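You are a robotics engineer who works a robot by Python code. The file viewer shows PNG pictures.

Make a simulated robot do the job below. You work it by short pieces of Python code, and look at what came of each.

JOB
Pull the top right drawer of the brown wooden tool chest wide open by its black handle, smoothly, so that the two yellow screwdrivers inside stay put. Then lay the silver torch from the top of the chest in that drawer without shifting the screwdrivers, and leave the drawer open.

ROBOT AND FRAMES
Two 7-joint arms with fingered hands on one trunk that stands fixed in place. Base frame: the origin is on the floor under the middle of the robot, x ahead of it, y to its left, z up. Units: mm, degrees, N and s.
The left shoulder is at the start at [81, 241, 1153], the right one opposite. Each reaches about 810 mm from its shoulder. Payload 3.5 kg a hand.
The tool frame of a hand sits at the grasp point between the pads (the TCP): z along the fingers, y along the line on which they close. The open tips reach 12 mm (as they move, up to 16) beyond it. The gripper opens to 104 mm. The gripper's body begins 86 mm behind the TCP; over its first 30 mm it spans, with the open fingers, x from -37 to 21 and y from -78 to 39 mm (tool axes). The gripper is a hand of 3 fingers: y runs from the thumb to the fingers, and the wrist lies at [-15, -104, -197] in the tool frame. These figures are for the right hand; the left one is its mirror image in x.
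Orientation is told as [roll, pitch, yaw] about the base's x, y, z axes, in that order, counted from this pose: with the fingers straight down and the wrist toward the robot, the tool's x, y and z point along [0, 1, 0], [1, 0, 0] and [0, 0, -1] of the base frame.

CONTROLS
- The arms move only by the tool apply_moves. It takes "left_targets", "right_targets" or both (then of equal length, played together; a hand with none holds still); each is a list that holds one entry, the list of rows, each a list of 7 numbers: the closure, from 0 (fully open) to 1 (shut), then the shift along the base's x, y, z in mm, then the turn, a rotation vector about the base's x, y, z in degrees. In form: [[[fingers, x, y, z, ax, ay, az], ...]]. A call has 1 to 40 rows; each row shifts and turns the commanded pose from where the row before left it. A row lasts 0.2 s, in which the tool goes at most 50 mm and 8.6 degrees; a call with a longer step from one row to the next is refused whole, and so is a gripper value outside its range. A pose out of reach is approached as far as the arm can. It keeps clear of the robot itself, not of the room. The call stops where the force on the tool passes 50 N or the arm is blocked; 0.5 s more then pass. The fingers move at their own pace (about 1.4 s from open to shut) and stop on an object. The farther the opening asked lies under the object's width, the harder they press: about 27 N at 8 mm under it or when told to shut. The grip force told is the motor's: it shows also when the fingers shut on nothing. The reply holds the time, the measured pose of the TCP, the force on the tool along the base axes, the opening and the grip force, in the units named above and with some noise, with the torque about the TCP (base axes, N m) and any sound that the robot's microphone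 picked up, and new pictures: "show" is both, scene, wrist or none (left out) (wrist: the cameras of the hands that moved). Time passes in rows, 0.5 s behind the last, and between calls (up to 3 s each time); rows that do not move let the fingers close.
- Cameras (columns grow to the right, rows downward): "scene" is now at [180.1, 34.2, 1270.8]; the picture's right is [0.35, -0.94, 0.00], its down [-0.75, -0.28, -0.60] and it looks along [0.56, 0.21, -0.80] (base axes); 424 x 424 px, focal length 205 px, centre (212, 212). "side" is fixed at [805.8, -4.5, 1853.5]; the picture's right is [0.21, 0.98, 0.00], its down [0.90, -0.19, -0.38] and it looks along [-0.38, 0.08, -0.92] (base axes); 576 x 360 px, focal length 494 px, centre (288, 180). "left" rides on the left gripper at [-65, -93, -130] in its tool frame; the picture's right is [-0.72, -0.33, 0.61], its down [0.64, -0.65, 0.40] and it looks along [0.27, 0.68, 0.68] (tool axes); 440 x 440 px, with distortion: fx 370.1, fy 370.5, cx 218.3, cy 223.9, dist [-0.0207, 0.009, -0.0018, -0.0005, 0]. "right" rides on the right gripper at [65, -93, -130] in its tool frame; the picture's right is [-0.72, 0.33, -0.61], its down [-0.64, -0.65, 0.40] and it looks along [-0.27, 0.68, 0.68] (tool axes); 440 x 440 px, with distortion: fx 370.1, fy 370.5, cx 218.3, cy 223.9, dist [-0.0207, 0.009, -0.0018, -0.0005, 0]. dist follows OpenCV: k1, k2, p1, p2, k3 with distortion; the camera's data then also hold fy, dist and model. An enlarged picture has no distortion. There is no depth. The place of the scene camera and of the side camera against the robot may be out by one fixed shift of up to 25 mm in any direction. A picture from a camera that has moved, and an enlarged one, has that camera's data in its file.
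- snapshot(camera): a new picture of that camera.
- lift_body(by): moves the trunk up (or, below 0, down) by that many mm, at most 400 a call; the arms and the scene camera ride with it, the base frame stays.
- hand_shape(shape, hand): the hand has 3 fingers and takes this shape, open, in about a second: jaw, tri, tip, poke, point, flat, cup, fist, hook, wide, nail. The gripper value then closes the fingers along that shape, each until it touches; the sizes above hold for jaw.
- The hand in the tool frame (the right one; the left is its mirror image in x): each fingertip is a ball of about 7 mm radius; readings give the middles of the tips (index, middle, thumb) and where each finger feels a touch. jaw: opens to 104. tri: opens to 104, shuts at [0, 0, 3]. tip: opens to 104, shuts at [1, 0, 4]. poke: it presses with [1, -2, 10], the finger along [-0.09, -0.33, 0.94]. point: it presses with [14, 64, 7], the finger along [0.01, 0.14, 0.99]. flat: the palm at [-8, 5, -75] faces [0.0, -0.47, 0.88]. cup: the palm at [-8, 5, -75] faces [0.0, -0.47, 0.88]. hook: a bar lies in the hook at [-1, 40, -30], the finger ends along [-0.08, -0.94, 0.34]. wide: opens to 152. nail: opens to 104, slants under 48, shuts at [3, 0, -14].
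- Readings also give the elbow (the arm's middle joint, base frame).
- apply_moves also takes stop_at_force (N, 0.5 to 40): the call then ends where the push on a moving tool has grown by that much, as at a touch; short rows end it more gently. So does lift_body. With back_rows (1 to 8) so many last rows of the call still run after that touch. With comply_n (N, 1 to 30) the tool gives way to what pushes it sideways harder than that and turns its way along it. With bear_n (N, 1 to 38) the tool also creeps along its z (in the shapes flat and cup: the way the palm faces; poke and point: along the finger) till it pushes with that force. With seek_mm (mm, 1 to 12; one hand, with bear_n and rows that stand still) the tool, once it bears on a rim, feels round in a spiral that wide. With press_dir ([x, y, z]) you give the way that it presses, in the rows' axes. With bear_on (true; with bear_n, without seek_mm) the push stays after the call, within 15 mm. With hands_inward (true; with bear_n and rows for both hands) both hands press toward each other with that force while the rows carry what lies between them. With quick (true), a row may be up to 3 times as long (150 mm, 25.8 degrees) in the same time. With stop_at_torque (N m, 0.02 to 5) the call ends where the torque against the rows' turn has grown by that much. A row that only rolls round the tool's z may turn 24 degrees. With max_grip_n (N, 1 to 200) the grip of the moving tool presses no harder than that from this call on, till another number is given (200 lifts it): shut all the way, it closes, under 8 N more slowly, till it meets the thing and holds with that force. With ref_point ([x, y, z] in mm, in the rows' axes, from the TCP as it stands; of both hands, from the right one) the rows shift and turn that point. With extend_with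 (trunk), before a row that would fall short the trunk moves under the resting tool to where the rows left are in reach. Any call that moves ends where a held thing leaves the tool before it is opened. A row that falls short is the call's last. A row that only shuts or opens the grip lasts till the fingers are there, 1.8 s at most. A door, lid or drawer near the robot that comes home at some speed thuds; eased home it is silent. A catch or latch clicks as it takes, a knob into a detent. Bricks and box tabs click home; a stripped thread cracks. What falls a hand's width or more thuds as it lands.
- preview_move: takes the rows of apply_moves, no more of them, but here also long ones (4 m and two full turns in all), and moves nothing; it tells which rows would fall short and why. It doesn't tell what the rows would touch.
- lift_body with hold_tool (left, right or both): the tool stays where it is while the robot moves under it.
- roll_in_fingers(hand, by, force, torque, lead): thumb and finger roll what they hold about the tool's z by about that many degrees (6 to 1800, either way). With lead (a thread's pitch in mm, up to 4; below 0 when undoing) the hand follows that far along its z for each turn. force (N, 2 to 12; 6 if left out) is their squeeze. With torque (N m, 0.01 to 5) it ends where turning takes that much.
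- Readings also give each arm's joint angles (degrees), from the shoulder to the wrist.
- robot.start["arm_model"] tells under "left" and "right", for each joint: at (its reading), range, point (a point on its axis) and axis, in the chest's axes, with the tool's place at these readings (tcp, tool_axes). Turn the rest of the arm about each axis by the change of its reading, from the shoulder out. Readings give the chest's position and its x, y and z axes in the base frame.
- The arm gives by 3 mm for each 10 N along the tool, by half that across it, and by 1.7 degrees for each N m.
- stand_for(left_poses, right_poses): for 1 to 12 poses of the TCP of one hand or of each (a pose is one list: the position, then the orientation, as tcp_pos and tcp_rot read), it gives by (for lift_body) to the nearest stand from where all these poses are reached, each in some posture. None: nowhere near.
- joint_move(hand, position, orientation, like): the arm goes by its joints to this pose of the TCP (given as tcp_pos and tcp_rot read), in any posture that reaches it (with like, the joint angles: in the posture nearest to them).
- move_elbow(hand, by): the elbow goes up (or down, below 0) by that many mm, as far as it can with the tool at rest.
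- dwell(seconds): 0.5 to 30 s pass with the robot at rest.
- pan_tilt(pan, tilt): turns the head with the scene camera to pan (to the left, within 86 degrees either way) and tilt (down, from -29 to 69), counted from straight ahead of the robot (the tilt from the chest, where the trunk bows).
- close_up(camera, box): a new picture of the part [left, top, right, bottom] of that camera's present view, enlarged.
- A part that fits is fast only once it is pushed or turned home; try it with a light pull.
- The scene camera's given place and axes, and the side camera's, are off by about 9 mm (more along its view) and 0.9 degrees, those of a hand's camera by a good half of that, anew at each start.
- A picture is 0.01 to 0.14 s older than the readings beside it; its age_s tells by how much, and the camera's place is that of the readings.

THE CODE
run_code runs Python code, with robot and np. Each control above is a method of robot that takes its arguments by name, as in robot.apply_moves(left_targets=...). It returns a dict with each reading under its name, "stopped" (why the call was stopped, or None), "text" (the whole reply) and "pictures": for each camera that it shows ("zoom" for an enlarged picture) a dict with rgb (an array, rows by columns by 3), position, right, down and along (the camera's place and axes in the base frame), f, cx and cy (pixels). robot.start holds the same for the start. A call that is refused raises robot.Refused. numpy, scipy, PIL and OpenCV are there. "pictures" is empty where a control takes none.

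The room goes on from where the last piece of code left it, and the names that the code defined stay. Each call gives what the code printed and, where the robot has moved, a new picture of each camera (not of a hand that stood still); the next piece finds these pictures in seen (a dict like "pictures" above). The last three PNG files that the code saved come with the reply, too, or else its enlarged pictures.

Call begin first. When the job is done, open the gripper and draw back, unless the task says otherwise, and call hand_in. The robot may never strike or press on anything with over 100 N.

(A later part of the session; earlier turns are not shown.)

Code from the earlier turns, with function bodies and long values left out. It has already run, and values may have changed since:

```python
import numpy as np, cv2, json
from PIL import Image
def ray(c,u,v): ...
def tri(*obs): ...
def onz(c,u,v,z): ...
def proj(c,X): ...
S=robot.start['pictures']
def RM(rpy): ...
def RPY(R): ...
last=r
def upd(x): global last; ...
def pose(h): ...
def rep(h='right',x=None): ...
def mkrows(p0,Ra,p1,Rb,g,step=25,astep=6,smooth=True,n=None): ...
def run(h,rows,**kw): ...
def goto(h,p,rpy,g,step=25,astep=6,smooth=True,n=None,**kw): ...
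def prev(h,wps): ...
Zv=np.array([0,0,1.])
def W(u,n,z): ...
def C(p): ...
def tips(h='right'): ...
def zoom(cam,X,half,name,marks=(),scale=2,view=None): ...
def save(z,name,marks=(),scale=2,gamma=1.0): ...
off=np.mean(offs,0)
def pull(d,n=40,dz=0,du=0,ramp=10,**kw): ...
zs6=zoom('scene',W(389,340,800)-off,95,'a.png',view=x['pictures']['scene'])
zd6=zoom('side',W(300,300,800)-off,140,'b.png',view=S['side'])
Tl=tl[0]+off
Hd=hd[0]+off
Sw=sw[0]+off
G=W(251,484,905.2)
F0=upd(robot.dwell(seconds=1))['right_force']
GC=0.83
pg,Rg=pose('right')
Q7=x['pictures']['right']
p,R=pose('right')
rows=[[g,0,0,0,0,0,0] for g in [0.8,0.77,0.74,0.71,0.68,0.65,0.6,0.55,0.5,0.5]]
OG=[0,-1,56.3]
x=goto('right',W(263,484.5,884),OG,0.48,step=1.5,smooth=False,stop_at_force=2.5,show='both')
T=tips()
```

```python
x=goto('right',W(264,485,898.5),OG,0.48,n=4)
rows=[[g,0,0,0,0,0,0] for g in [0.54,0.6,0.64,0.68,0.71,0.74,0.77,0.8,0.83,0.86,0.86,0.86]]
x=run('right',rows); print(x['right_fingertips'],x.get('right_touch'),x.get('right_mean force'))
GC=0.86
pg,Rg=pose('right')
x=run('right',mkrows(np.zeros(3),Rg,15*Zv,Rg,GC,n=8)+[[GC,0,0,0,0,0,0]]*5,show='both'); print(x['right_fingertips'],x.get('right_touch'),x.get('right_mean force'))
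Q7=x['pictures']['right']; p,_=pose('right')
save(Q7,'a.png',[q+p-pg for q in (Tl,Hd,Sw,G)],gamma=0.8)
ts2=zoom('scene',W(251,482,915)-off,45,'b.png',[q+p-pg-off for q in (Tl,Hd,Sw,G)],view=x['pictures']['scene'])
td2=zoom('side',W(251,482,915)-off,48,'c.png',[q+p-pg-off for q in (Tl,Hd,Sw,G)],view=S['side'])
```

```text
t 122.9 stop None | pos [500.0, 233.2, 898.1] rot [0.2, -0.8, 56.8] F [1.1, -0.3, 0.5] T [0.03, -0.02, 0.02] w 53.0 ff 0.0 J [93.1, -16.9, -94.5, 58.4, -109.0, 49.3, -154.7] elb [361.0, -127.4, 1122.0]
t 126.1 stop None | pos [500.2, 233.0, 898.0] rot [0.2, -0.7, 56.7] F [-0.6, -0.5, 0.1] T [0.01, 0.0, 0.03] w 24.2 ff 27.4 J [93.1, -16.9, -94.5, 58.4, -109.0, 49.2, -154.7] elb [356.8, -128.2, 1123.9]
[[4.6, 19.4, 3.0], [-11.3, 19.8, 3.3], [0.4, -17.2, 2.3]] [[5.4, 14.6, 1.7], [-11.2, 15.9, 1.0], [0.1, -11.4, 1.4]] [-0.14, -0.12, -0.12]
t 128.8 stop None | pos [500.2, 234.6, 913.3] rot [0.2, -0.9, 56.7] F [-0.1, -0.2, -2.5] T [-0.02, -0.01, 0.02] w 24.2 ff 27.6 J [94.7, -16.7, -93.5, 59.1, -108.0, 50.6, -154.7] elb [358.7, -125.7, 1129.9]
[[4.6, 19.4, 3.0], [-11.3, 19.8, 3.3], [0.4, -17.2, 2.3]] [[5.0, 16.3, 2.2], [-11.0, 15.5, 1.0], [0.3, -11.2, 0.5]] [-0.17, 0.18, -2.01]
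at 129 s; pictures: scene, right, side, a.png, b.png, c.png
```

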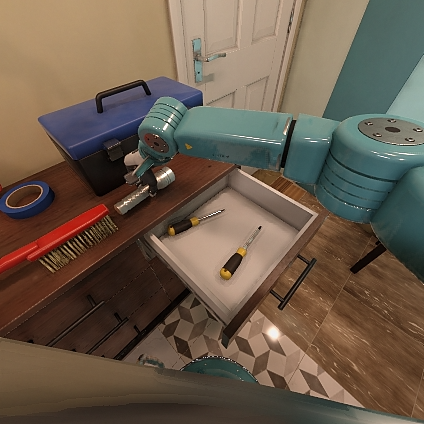

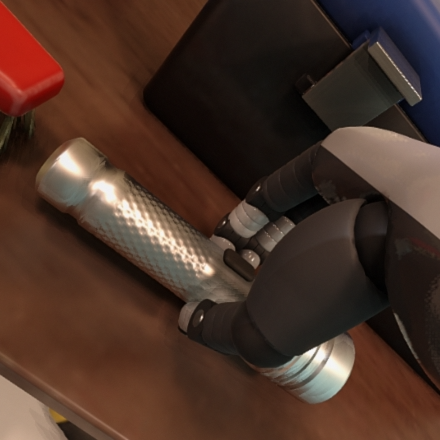

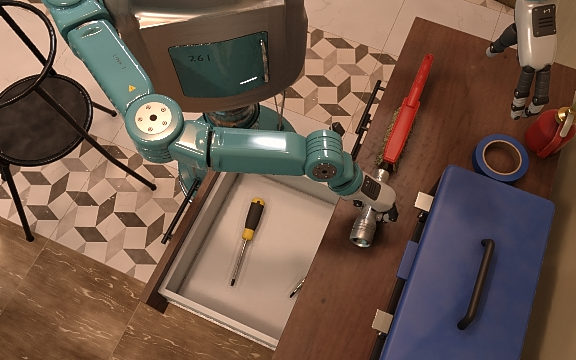

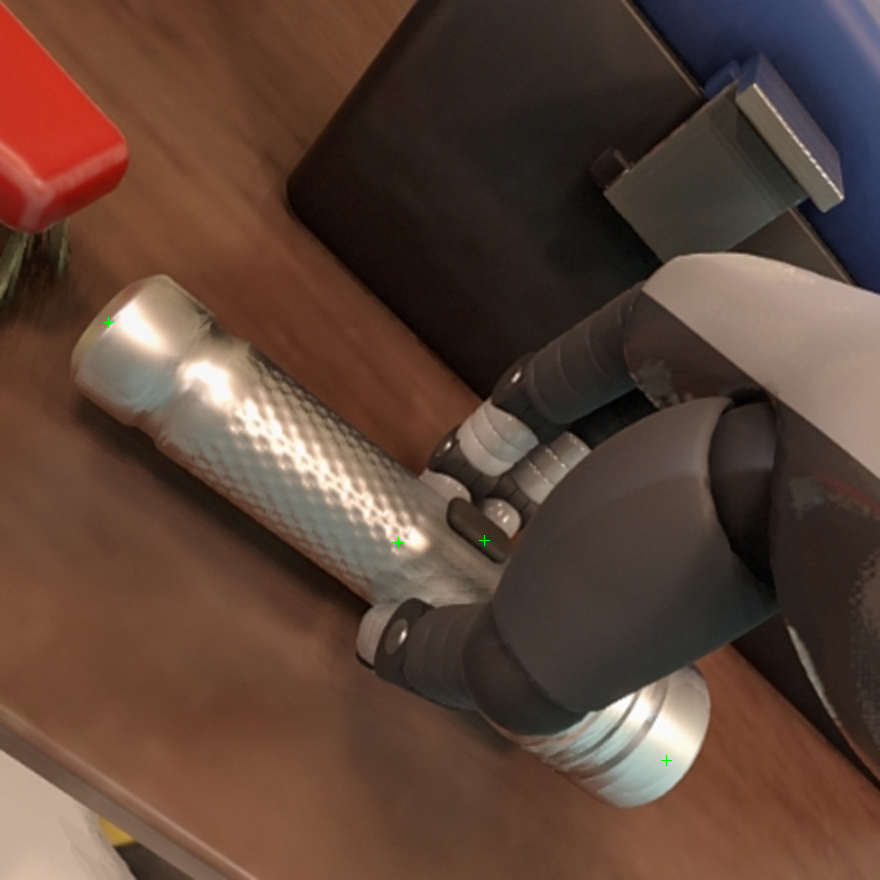

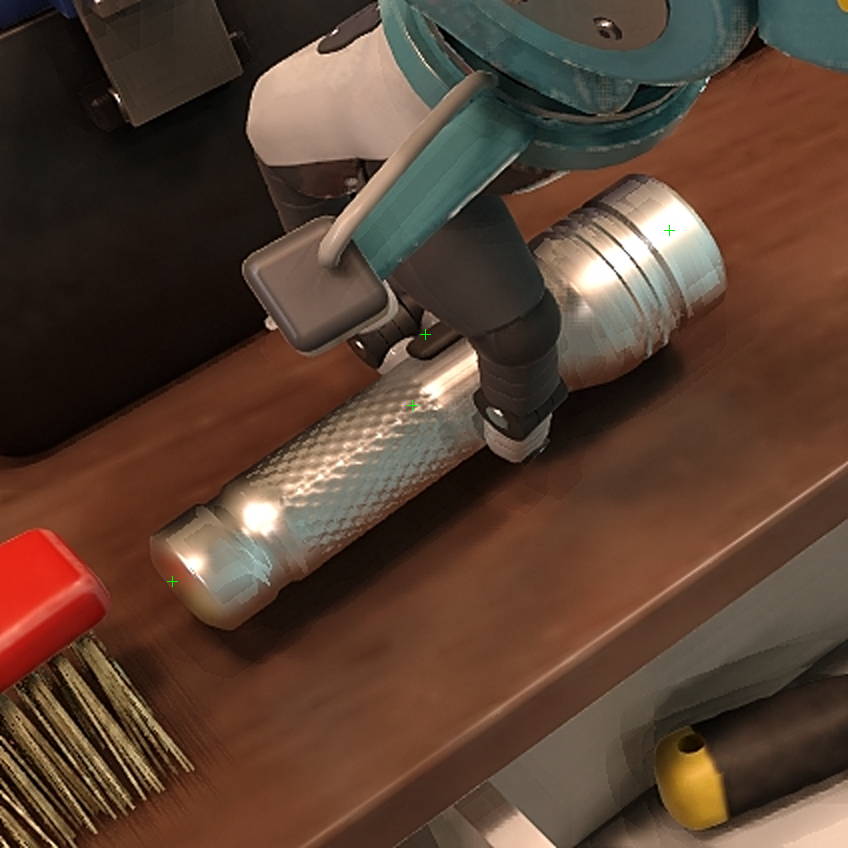

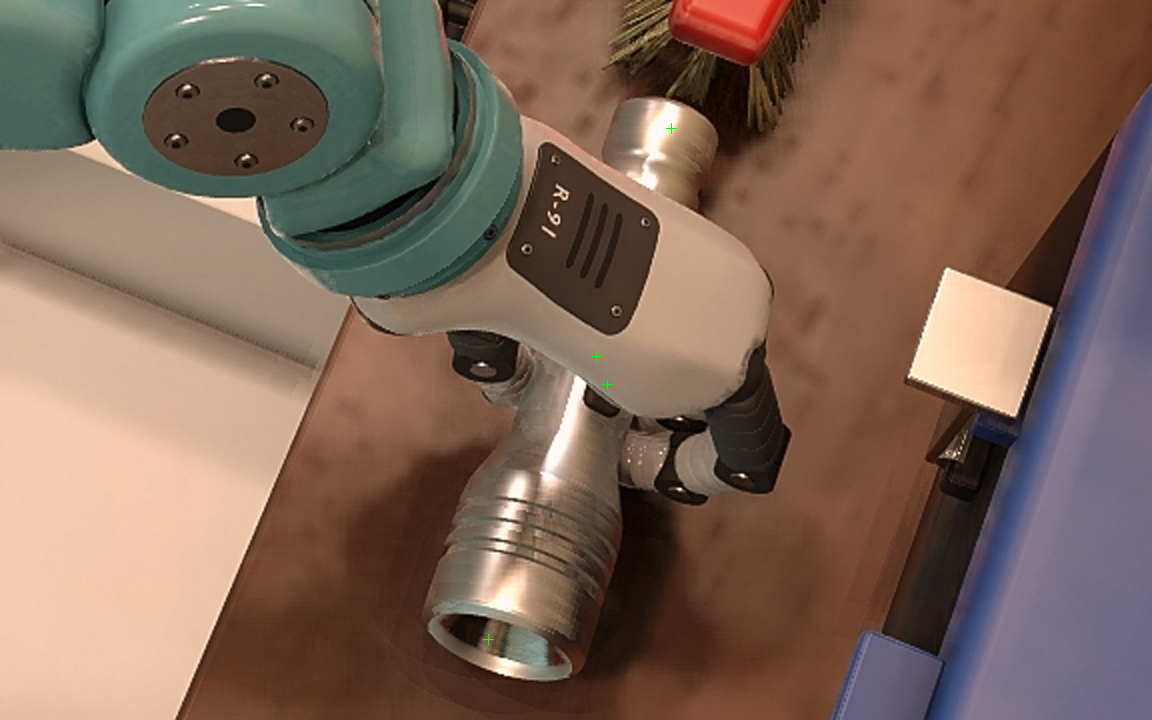

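```python
OP=[0,-1,54.5]
goto('right',W(268,482,945),OG,GC,step=10)
x=goto('right',W(360,332,945),OP,GC,step=15)
print(x['right_fingertips'],x.get('right_touch'))
x=goto('right',W(360,332,800),OP,GC,step=10,stop_at_force=5,show='both')
print(x['right_fingertips'],x.get('right_touch'))
save(x['pictures']['right'],'a.png',gamma=0.8)
zs7=zoom('scene',W(389,340,800)-off,95,'b.png',view=x['pictures']['scene'])
zd7=zoom('side',W(360,330,780)-off,90,'c.png',view=S['side'])
```

```text
t 130.3 stop None | pos [501.3, 230.1, 946.1] rot [-0.1, -1.0, 56.1] F [-0.6, 0.5, -2.6] T [0.0, 0.04, 0.01] w 24.2 ff 27.2 J [98.2, -15.4, -91.6, 61.7, -106.7, 53.3, -153.5] elb [364.8, -132.0, 1149.6]
t 134.2 stop None | pos [487.4, 56.2, 943.1] rot [-0.2, -0.8, 54.9] F [-0.8, 0.4, -1.5] T [0.0, 0.02, -0.01] w 24.0 ff 27.1 J [99.9, 19.0, -93.5, 102.1, -111.7, 54.2, -144.3] elb [373.1, -310.1, 1154.9]
[[6.1, 17.9, 3.6], [-12.2, 20.2, 3.2], [0.7, -17.8, 2.0]] [[5.4, 15.5, 2.5], [-11.7, 15.1, 1.6], [0.7, -12.2, 1.5]]
t 140.9 stop None | pos [485.4, 54.2, 800.8] rot [0.0, -0.9, 54.5] F [0.0, 0.5, -2.3] T [-0.02, 0.01, -0.02] w 23.4 ff 27.3 J [84.3, 16.9, -101.3, 94.1, -129.5, 43.3, -141.4] elb [363.5, -300.4, 1072.4]
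[[6.9, 18.6, 4.1], [-11.4, 20.3, 3.7], [0.7, -17.8, 2.0]] [[7.0, 14.7, 2.0], [-10.8, 14.8, 1.2], [1.2, -12.4, 1.1]]
at 141 s; pictures: scene, right, side, a.png, b.png, c.png
```

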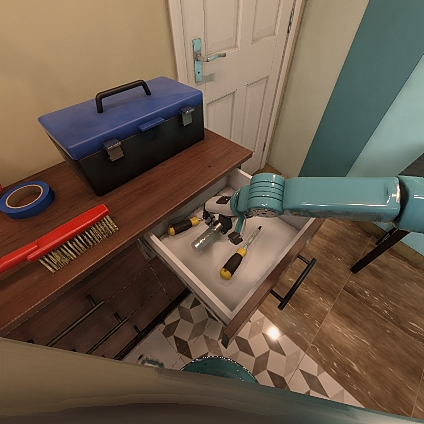

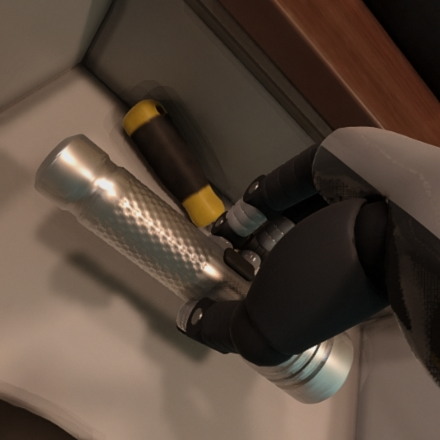

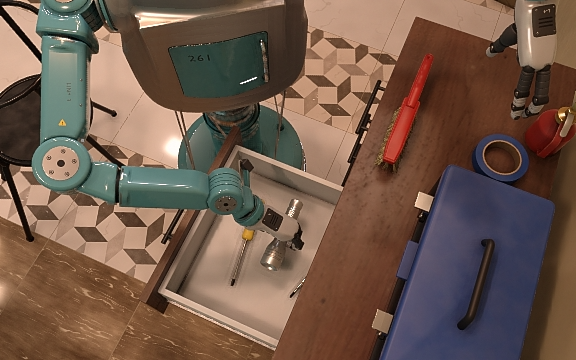

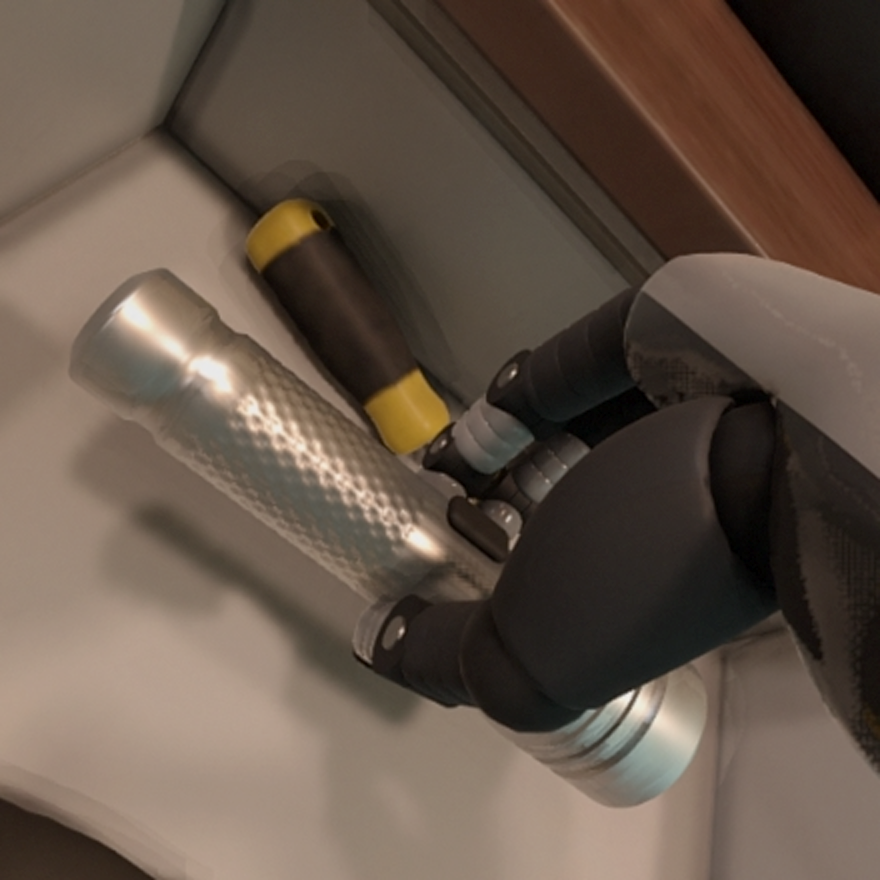

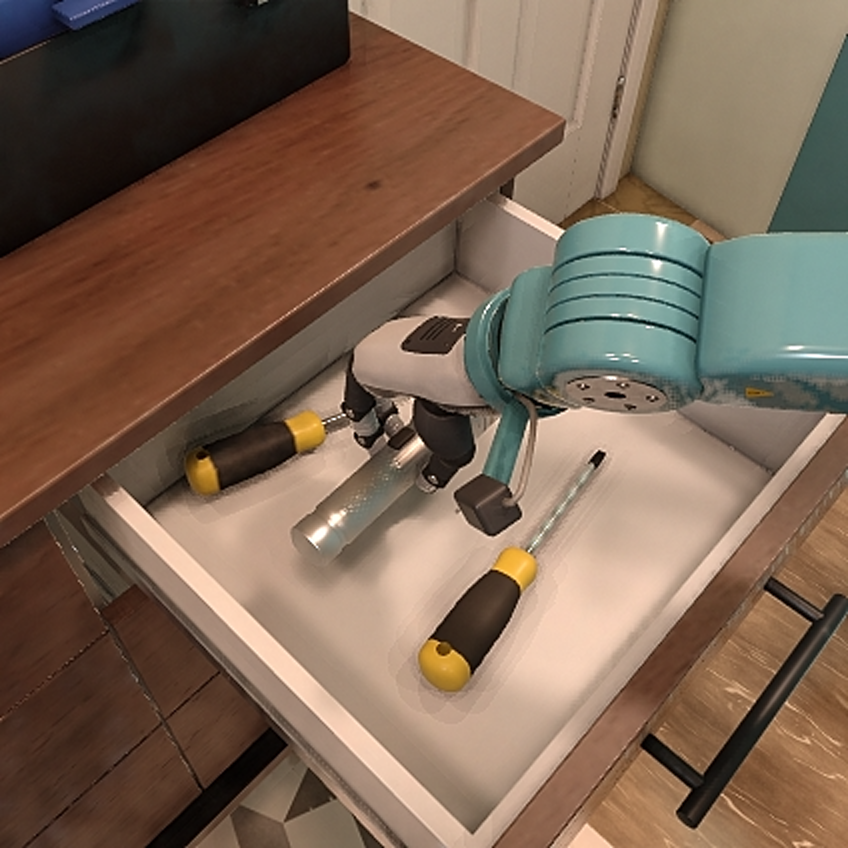

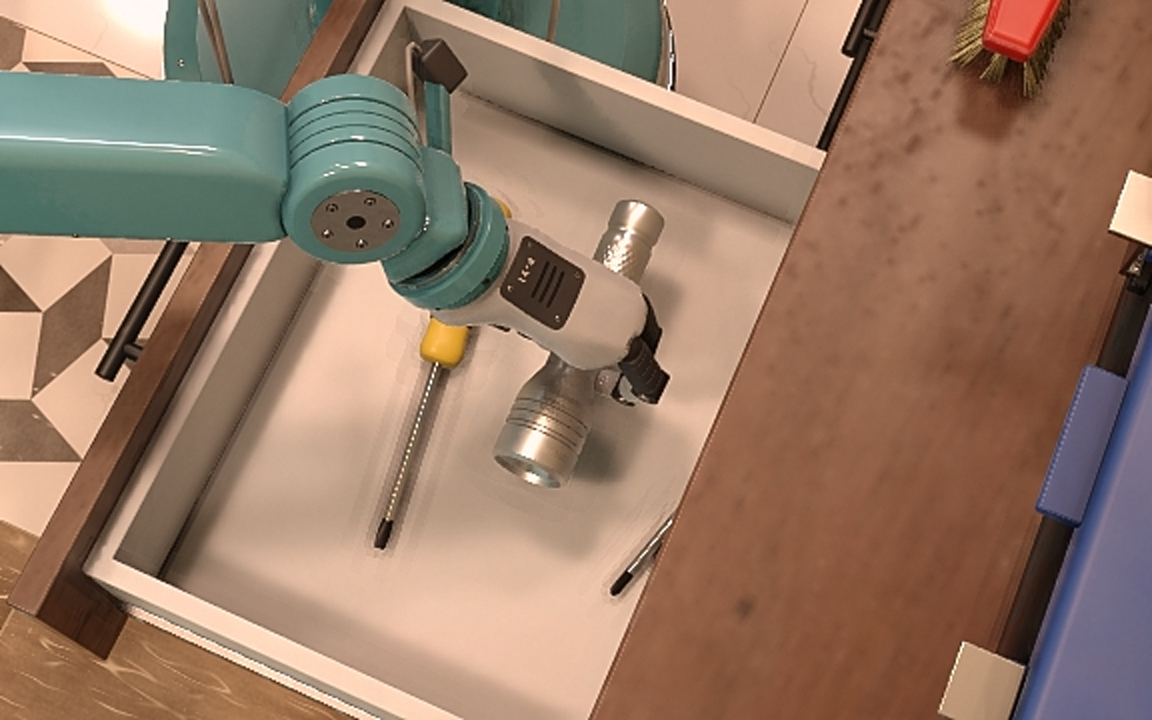

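```python
x=goto('right',W(360,333,765),OP,GC,step=5,stop_at_force=4)
if not x['stopped']:
    x=goto('right',W(360,333,733),OP,GC,step=1.0,smooth=False,stop_at_force=2.5)
x=run('right',[[GC,0,0,0,0,0,0]]*5,show='both')
print(C(x['right_tcp_pos']),x['right_fingertips'],x.get('right_touch'),x.get('right_mean force'))
save(x['pictures']['right'],'a.png',gamma=0.8)
zs7=zoom('scene',W(360,330,760)-off,55,'b.png',view=x['pictures']['scene'])
zd7=zoom('side',W(360,330,760)-off,60,'c.png',view=S['side'])
```

```text
t 143.5 stop None | pos [487.1, 57.2, 765.2] rot [0.3, -1.2, 54.0] F [-0.3, 0.2, -1.2] T [-0.02, -0.01, -0.01] w 23.3 ff 27.2 J [80.1, 15.5, -102.4, 89.4, -133.1, 39.8, -141.2] elb [357.9, -293.3, 1051.0]
t 148.3 stop stopped in row 21 (right hand): the force on the tool changed by as much as was asked; the commanded pose now lies on the row's line, as far along as the tool got | pos [487.5, 56.7, 747.4] rot [0.0, -1.1, 54.2] F [0.9, -0.1, -1.6] T [-0.01, 0.01, 0.01] w 23.4 ff 27.1 J [78.2, 14.6, -103.2, 86.8, -134.6, 38.1, -141.6] elb [355.7, -287.7, 1043.1]
t 149.4 stop None | pos [487.6, 56.8, 747.5] rot [0.0, -1.1, 54.2] F [-0.7, 0.0, -2.2] T [-0.02, -0.03, -0.02] w 23.4 ff 26.9 J [78.2, 14.6, -103.2, 86.7, -134.6, 38.1, -141.6] elb [355.7, -287.7, 1043.1]
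[359.9 333.8 747.5] [[6.9, 18.6, 4.1], [-11.4, 20.3, 3.7], [0.8, -16.1, 2.4]] [[7.3, 15.2, 2.3], [-11.5, 15.2, 0.9], [0.6, -11.6, 1.0]] [-0.21, 0.06, -1.38]
at 149 s; pictures: scene, right, side, a.png, b.png, c.png
```

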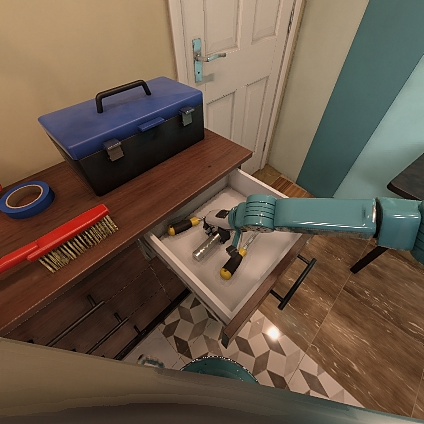

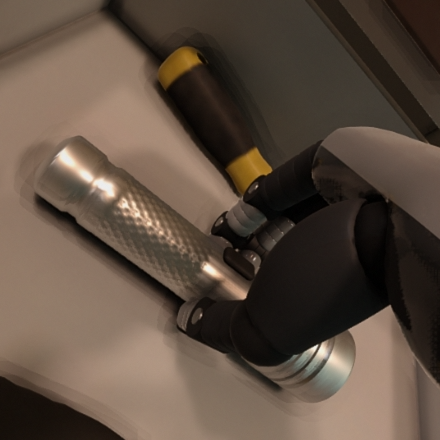

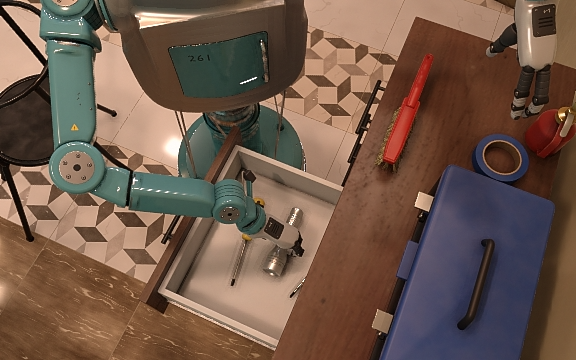

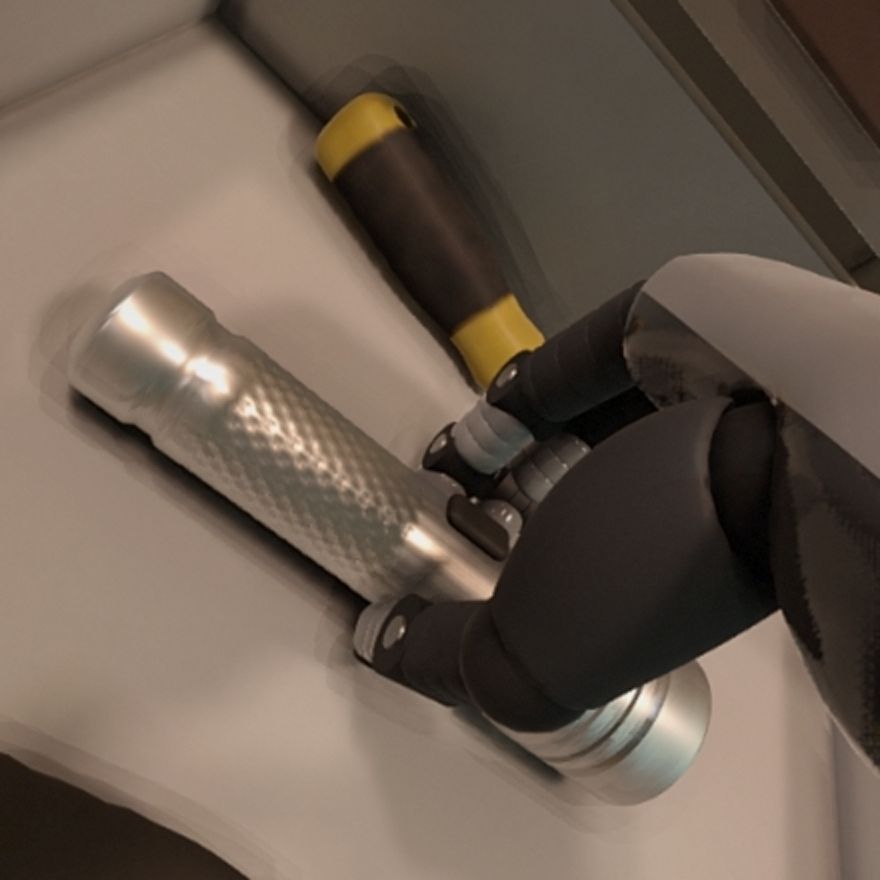

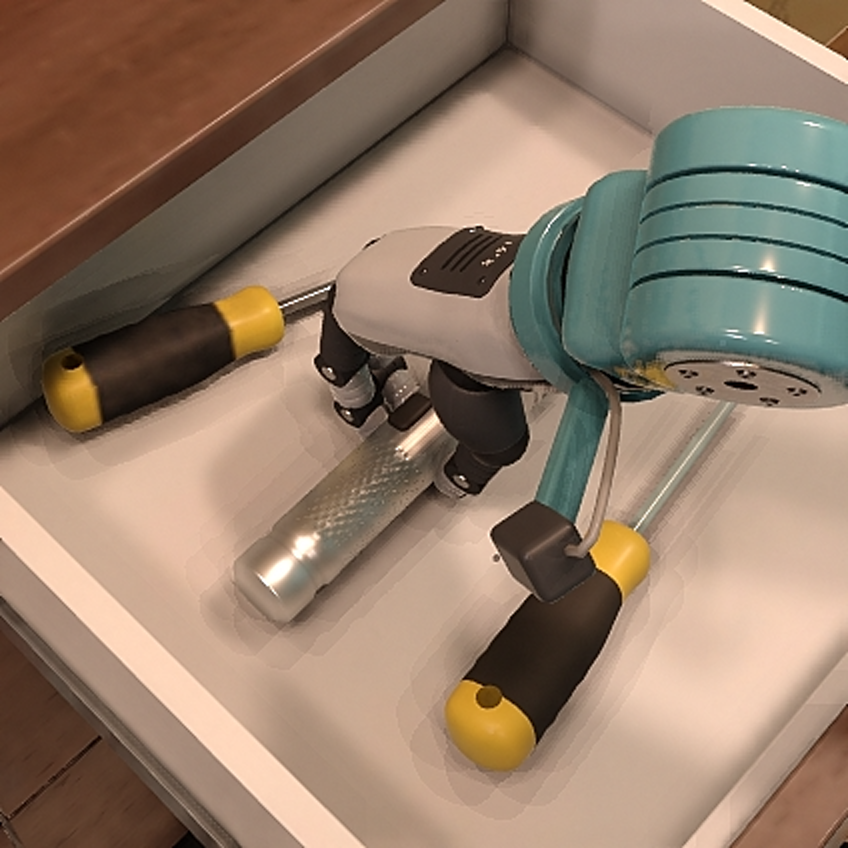

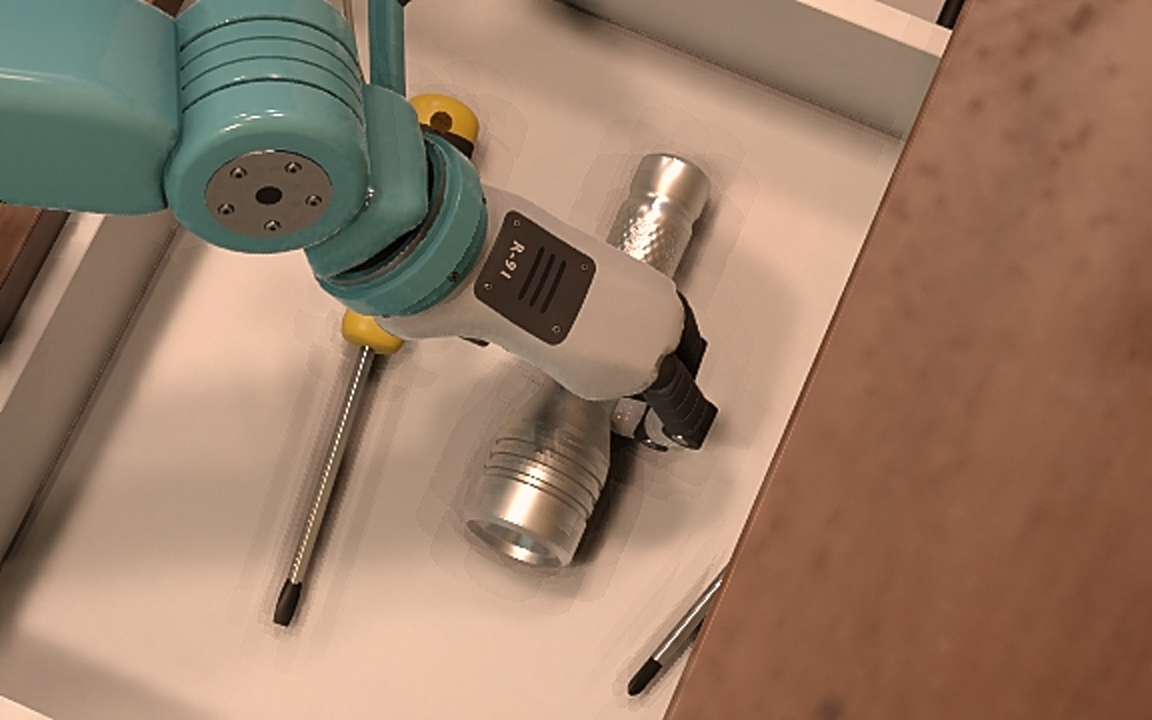

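```python
x=run('right',[[GC,0,0,-0.4,0,0,0]]*3+[[GC,0,0,0,0,0,0]]*5); print(x.get('right_mean force'))
rows=[[float(g),0,0,0,0,0,0] for g in [0.83,0.8,0.77,0.74,0.71,0.68,0.65,0.62,0.59,0.56,0.56,0.56]]
x=run('right',rows,show='both'); print(x['right_fingertips'],x.get('right_touch'),x.get('right_mean force'))
save(x['pictures']['right'],'a.png',gamma=0.8)
upd(robot.dwell(seconds=2))
zs8=zoom('scene',W(360,330,760)-off,55,'b.png',view=x['pictures']['scene'])
zd8=zoom('side',W(360,330,760)-off,60,'c.png',view=S['side'])
print(last.get('right_touch'))
```

```text
t 151.1 stop None | pos [486.2, 56.7, 745.8] rot [0.0, -1.2, 54.2] F [-0.4, 0.0, 2.4] T [-0.01, -0.03, 0.05] w 23.6 ff 27.2 J [78.1, 14.5, -103.2, 86.7, -134.8, 38.0, -141.5] elb [355.7, -287.7, 1043.1]
[-0.5, -0.36, 1.69]
t 154.1 stop None | pos [486.3, 56.0, 745.7] rot [0.0, -1.1, 54.2] F [0.6, 0.1, 0.1] T [0.02, -0.03, 0.02] w 45.1 ff 0.1 J [78.0, 14.6, -103.2, 86.7, -134.8, 37.9, -141.5] elb [354.2, -290.6, 1037.6]
[[6.5, 29.8, 4.0], [-10.5, 29.5, 4.0], [0.0, -31.0, 3.1]] None [-0.24, 0.22, 0.47]
None
at 156 s; pictures: scene, right, side, a.png, b.png, c.png
```

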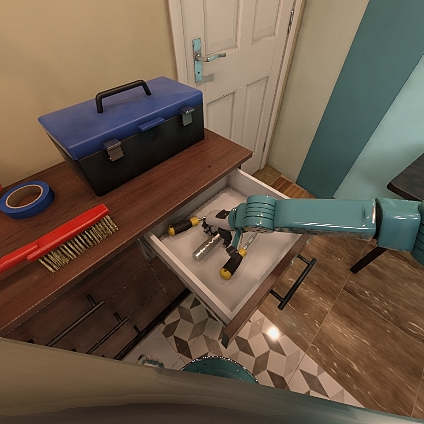

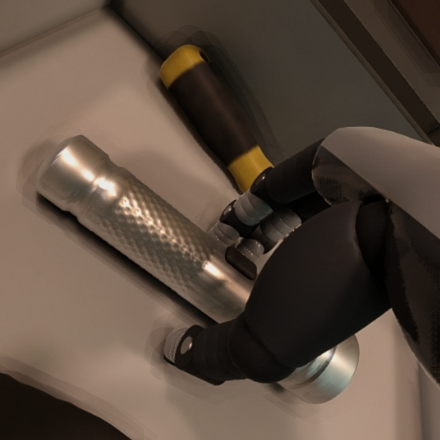

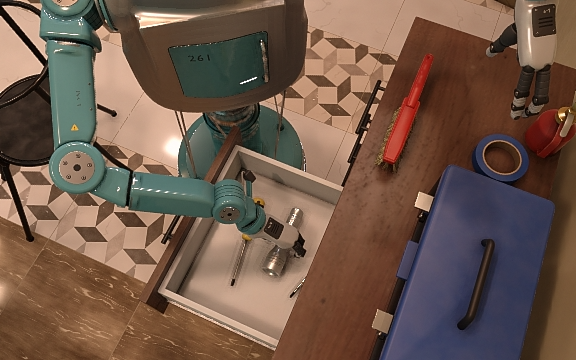

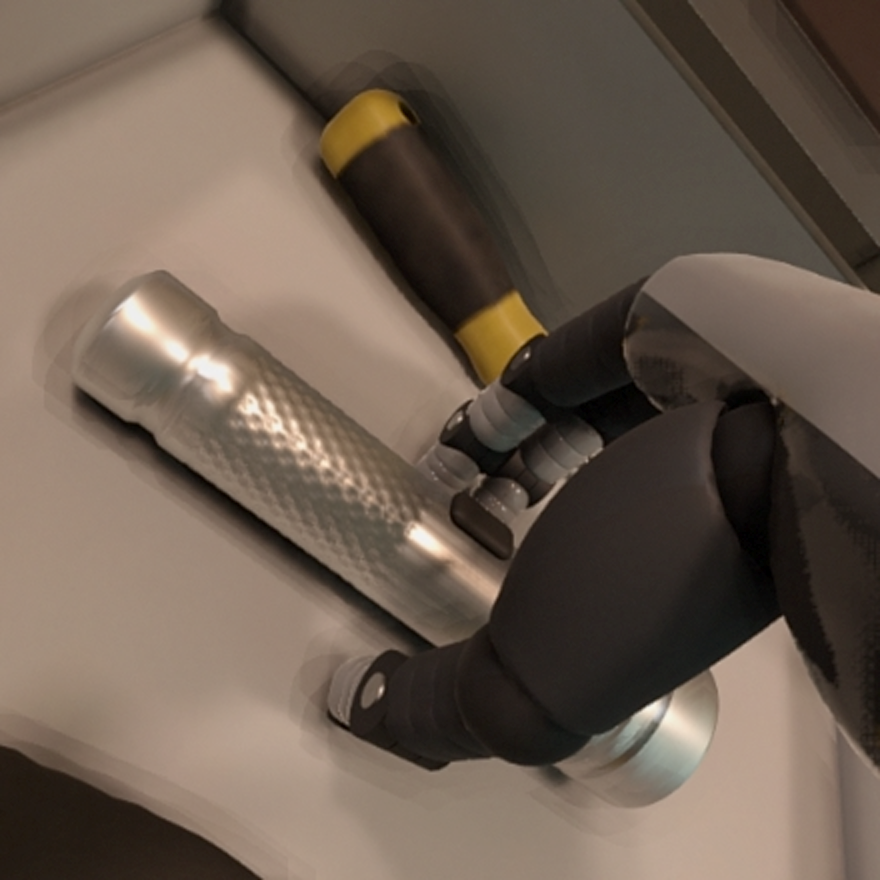

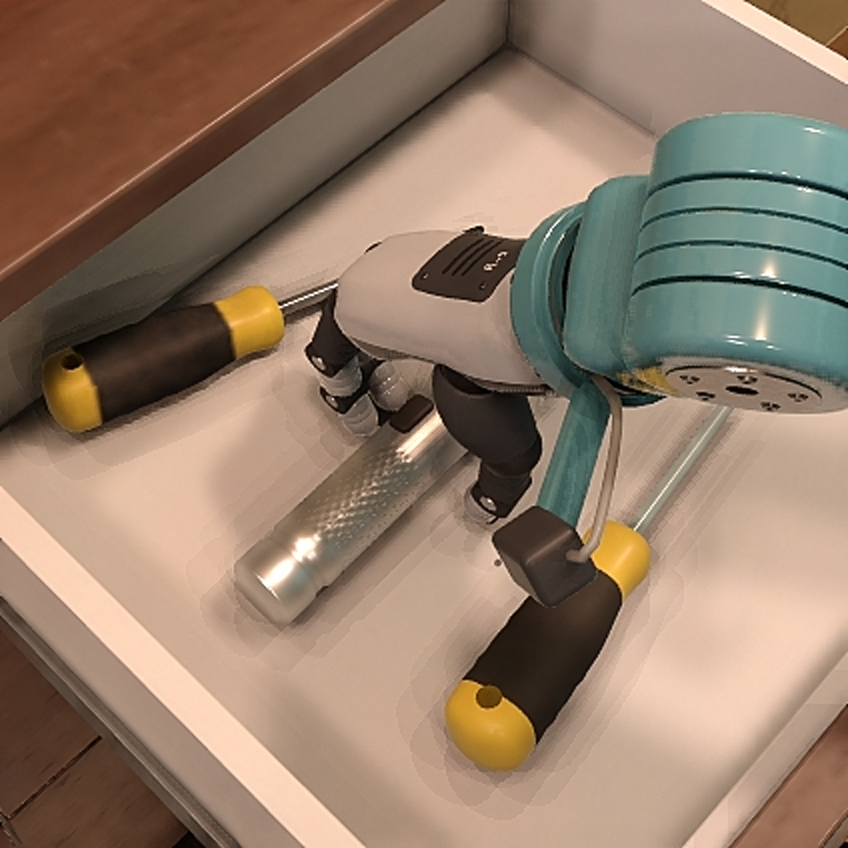

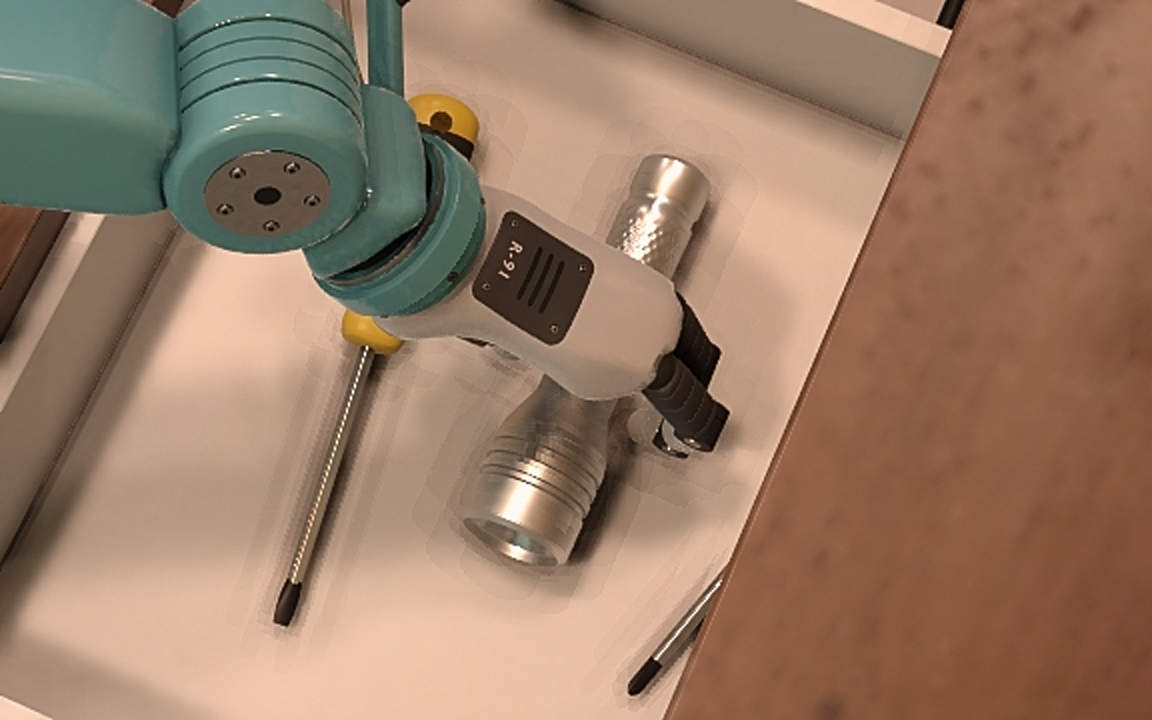

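```python
p,R=pose('right')
goto('right',p+45*Zv,None,0.56,step=5)
goto('right',W(365,328,980),None,0.5,step=20)
prev('right',[([530,-150,1100],[0,-10,10])])
x=goto('right',[530,-150,1100],[0,-10,10],0.0,step=25,astep=5)
upd(robot.dwell(seconds=4))
sc=robot.snapshot(camera='scene')['pictures']['scene']
zs9=zoom('scene',W(389,340,800)-off,95,'a.png',view=sc)
zd9=zoom('side',W(300,300,800)-off,140,'b.png',view=S['side'])
def yel(z):
    h=cv2.cvtColor(z['rgb'],cv2.COLOR_RGB2HSV); m=((h[...,0]>15)&(h[...,0]<32)&(h[...,1]>170)&(h[...,2]>90)).astype(np.uint8)
    n,l,s,c=cv2.connectedComponentsWithStats(m)
    out=[C(onz(z,*c[i],755-off[2])+off)[:2].round(1).tolist() for i in range(1,n) if s[i,4]>60]
    return [o for o in out if 210<o[0]<560 and 165<o[1]<470]
print('scene before',yel(zs6)); print('scene after ',yel(zs9))
print('side before',yel(zd6)); print('side after ',yel(zd9))
Image.fromarray(cv2.resize(cv2.absdiff(zd6['rgb'],zd9['rgb']),None,fx=2,fy=2)).save('c.png')
```

```text
t 159.1 stop None | pos [487.6, 57.4, 791.1] rot [0.1, -1.1, 54.2] F [-0.4, -0.1, -0.4] T [0.02, 0.01, -0.03] w 45.1 ff 0.1 J [83.1, 16.4, -101.6, 92.5, -130.6, 42.2, -141.3] elb [360.9, -297.2, 1066.1]
t 162.4 stop None | pos [488.5, 48.5, 980.1] rot [0.1, -1.1, 54.2] F [-0.7, -0.1, -0.7] T [0.01, 0.01, -0.02] w 51.3 ff 0.1 J [103.0, 20.8, -90.5, 103.2, -107.0, 56.9, -145.8] elb [371.7, -322.5, 1174.4]
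every row is in reach
right fingertips at the last pose, as now bent (base frame): [[561.0, -139.0, 1101.0], [564.0, -155.0, 1101.0], [497.0, -156.0, 1091.0]]
t 165.7 stop None | pos [527.4, -150.8, 1100.5] rot [0.0, -10.2, 10.0] F [-0.7, 0.1, 0.2] T [-0.01, 0.01, 0.01] w 97.5 ff 0.2 J [117.0, 47.8, -85.6, 119.7, -113.6, 77.6, -114.8] elb [292.2, -444.9, 1226.8]
scene before [[351.1, 419.6], [275.3, 442.3], [372.9, 246.6], [290.3, 236.0]]
scene after  [[350.8, 419.5], [275.3, 442.3], [372.9, 246.5], [290.7, 235.4]]
side before [[374.9, 251.9]]
side after  [[374.8, 252.0]]
at 171 s; pictures: scene, right, side, a.png, b.png, c.png
```

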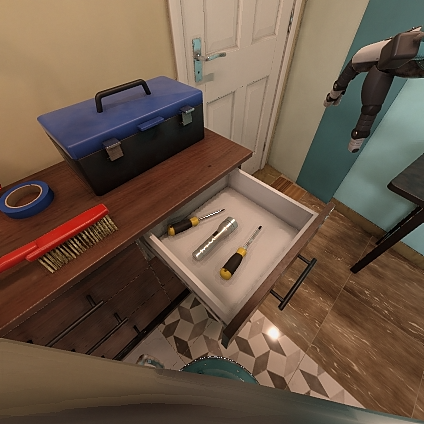

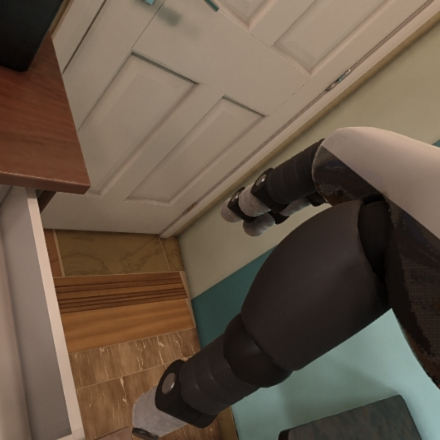

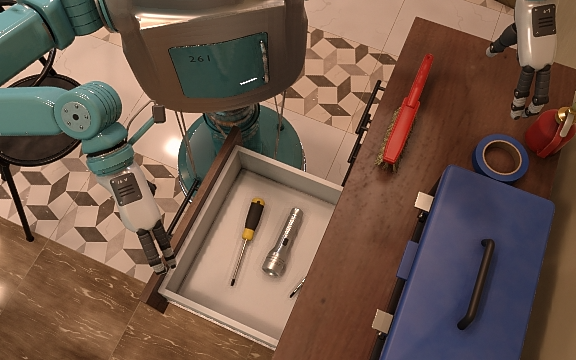

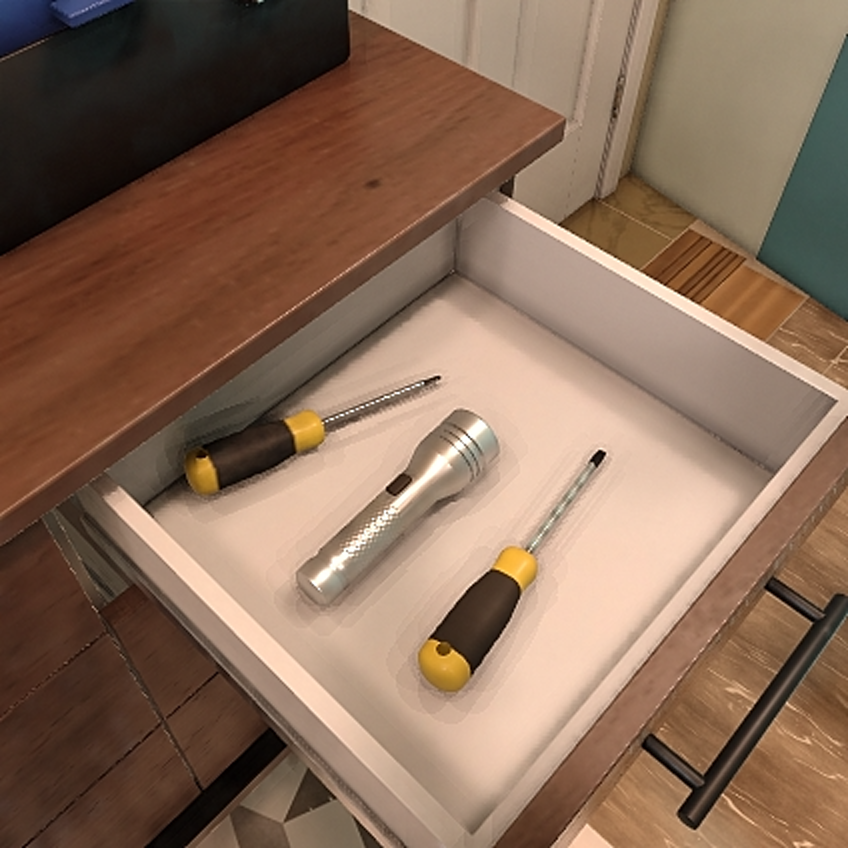

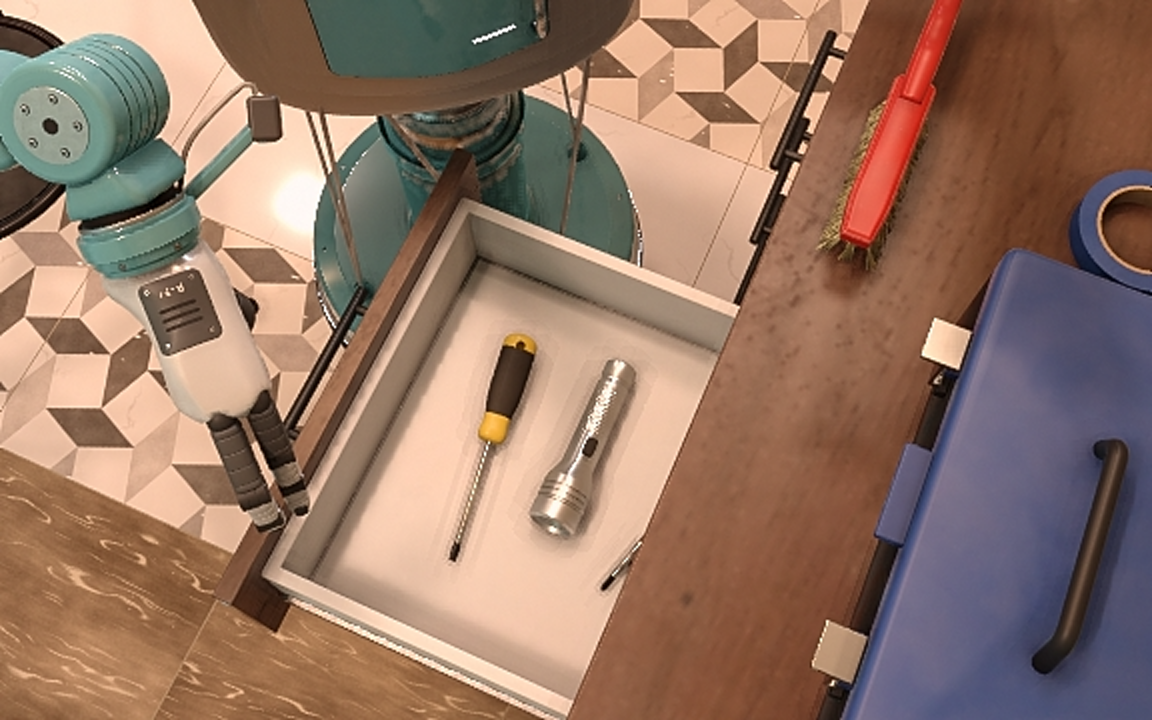

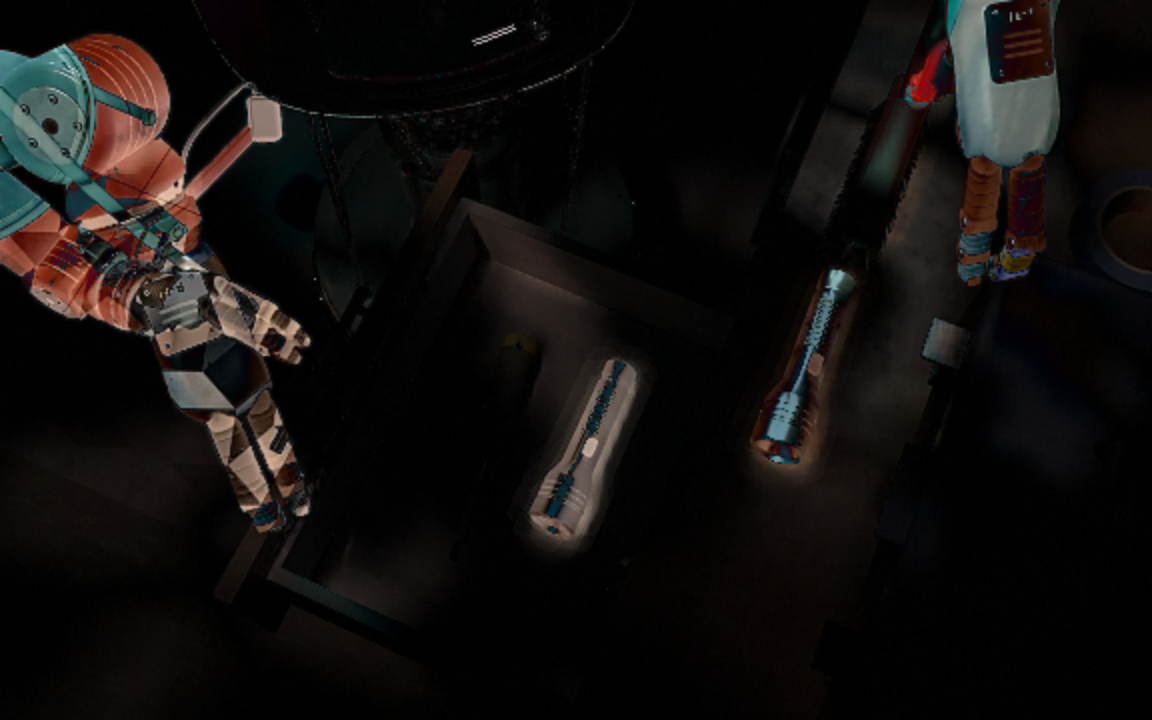

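Request:
hand_in()

```text
Handed in.
```

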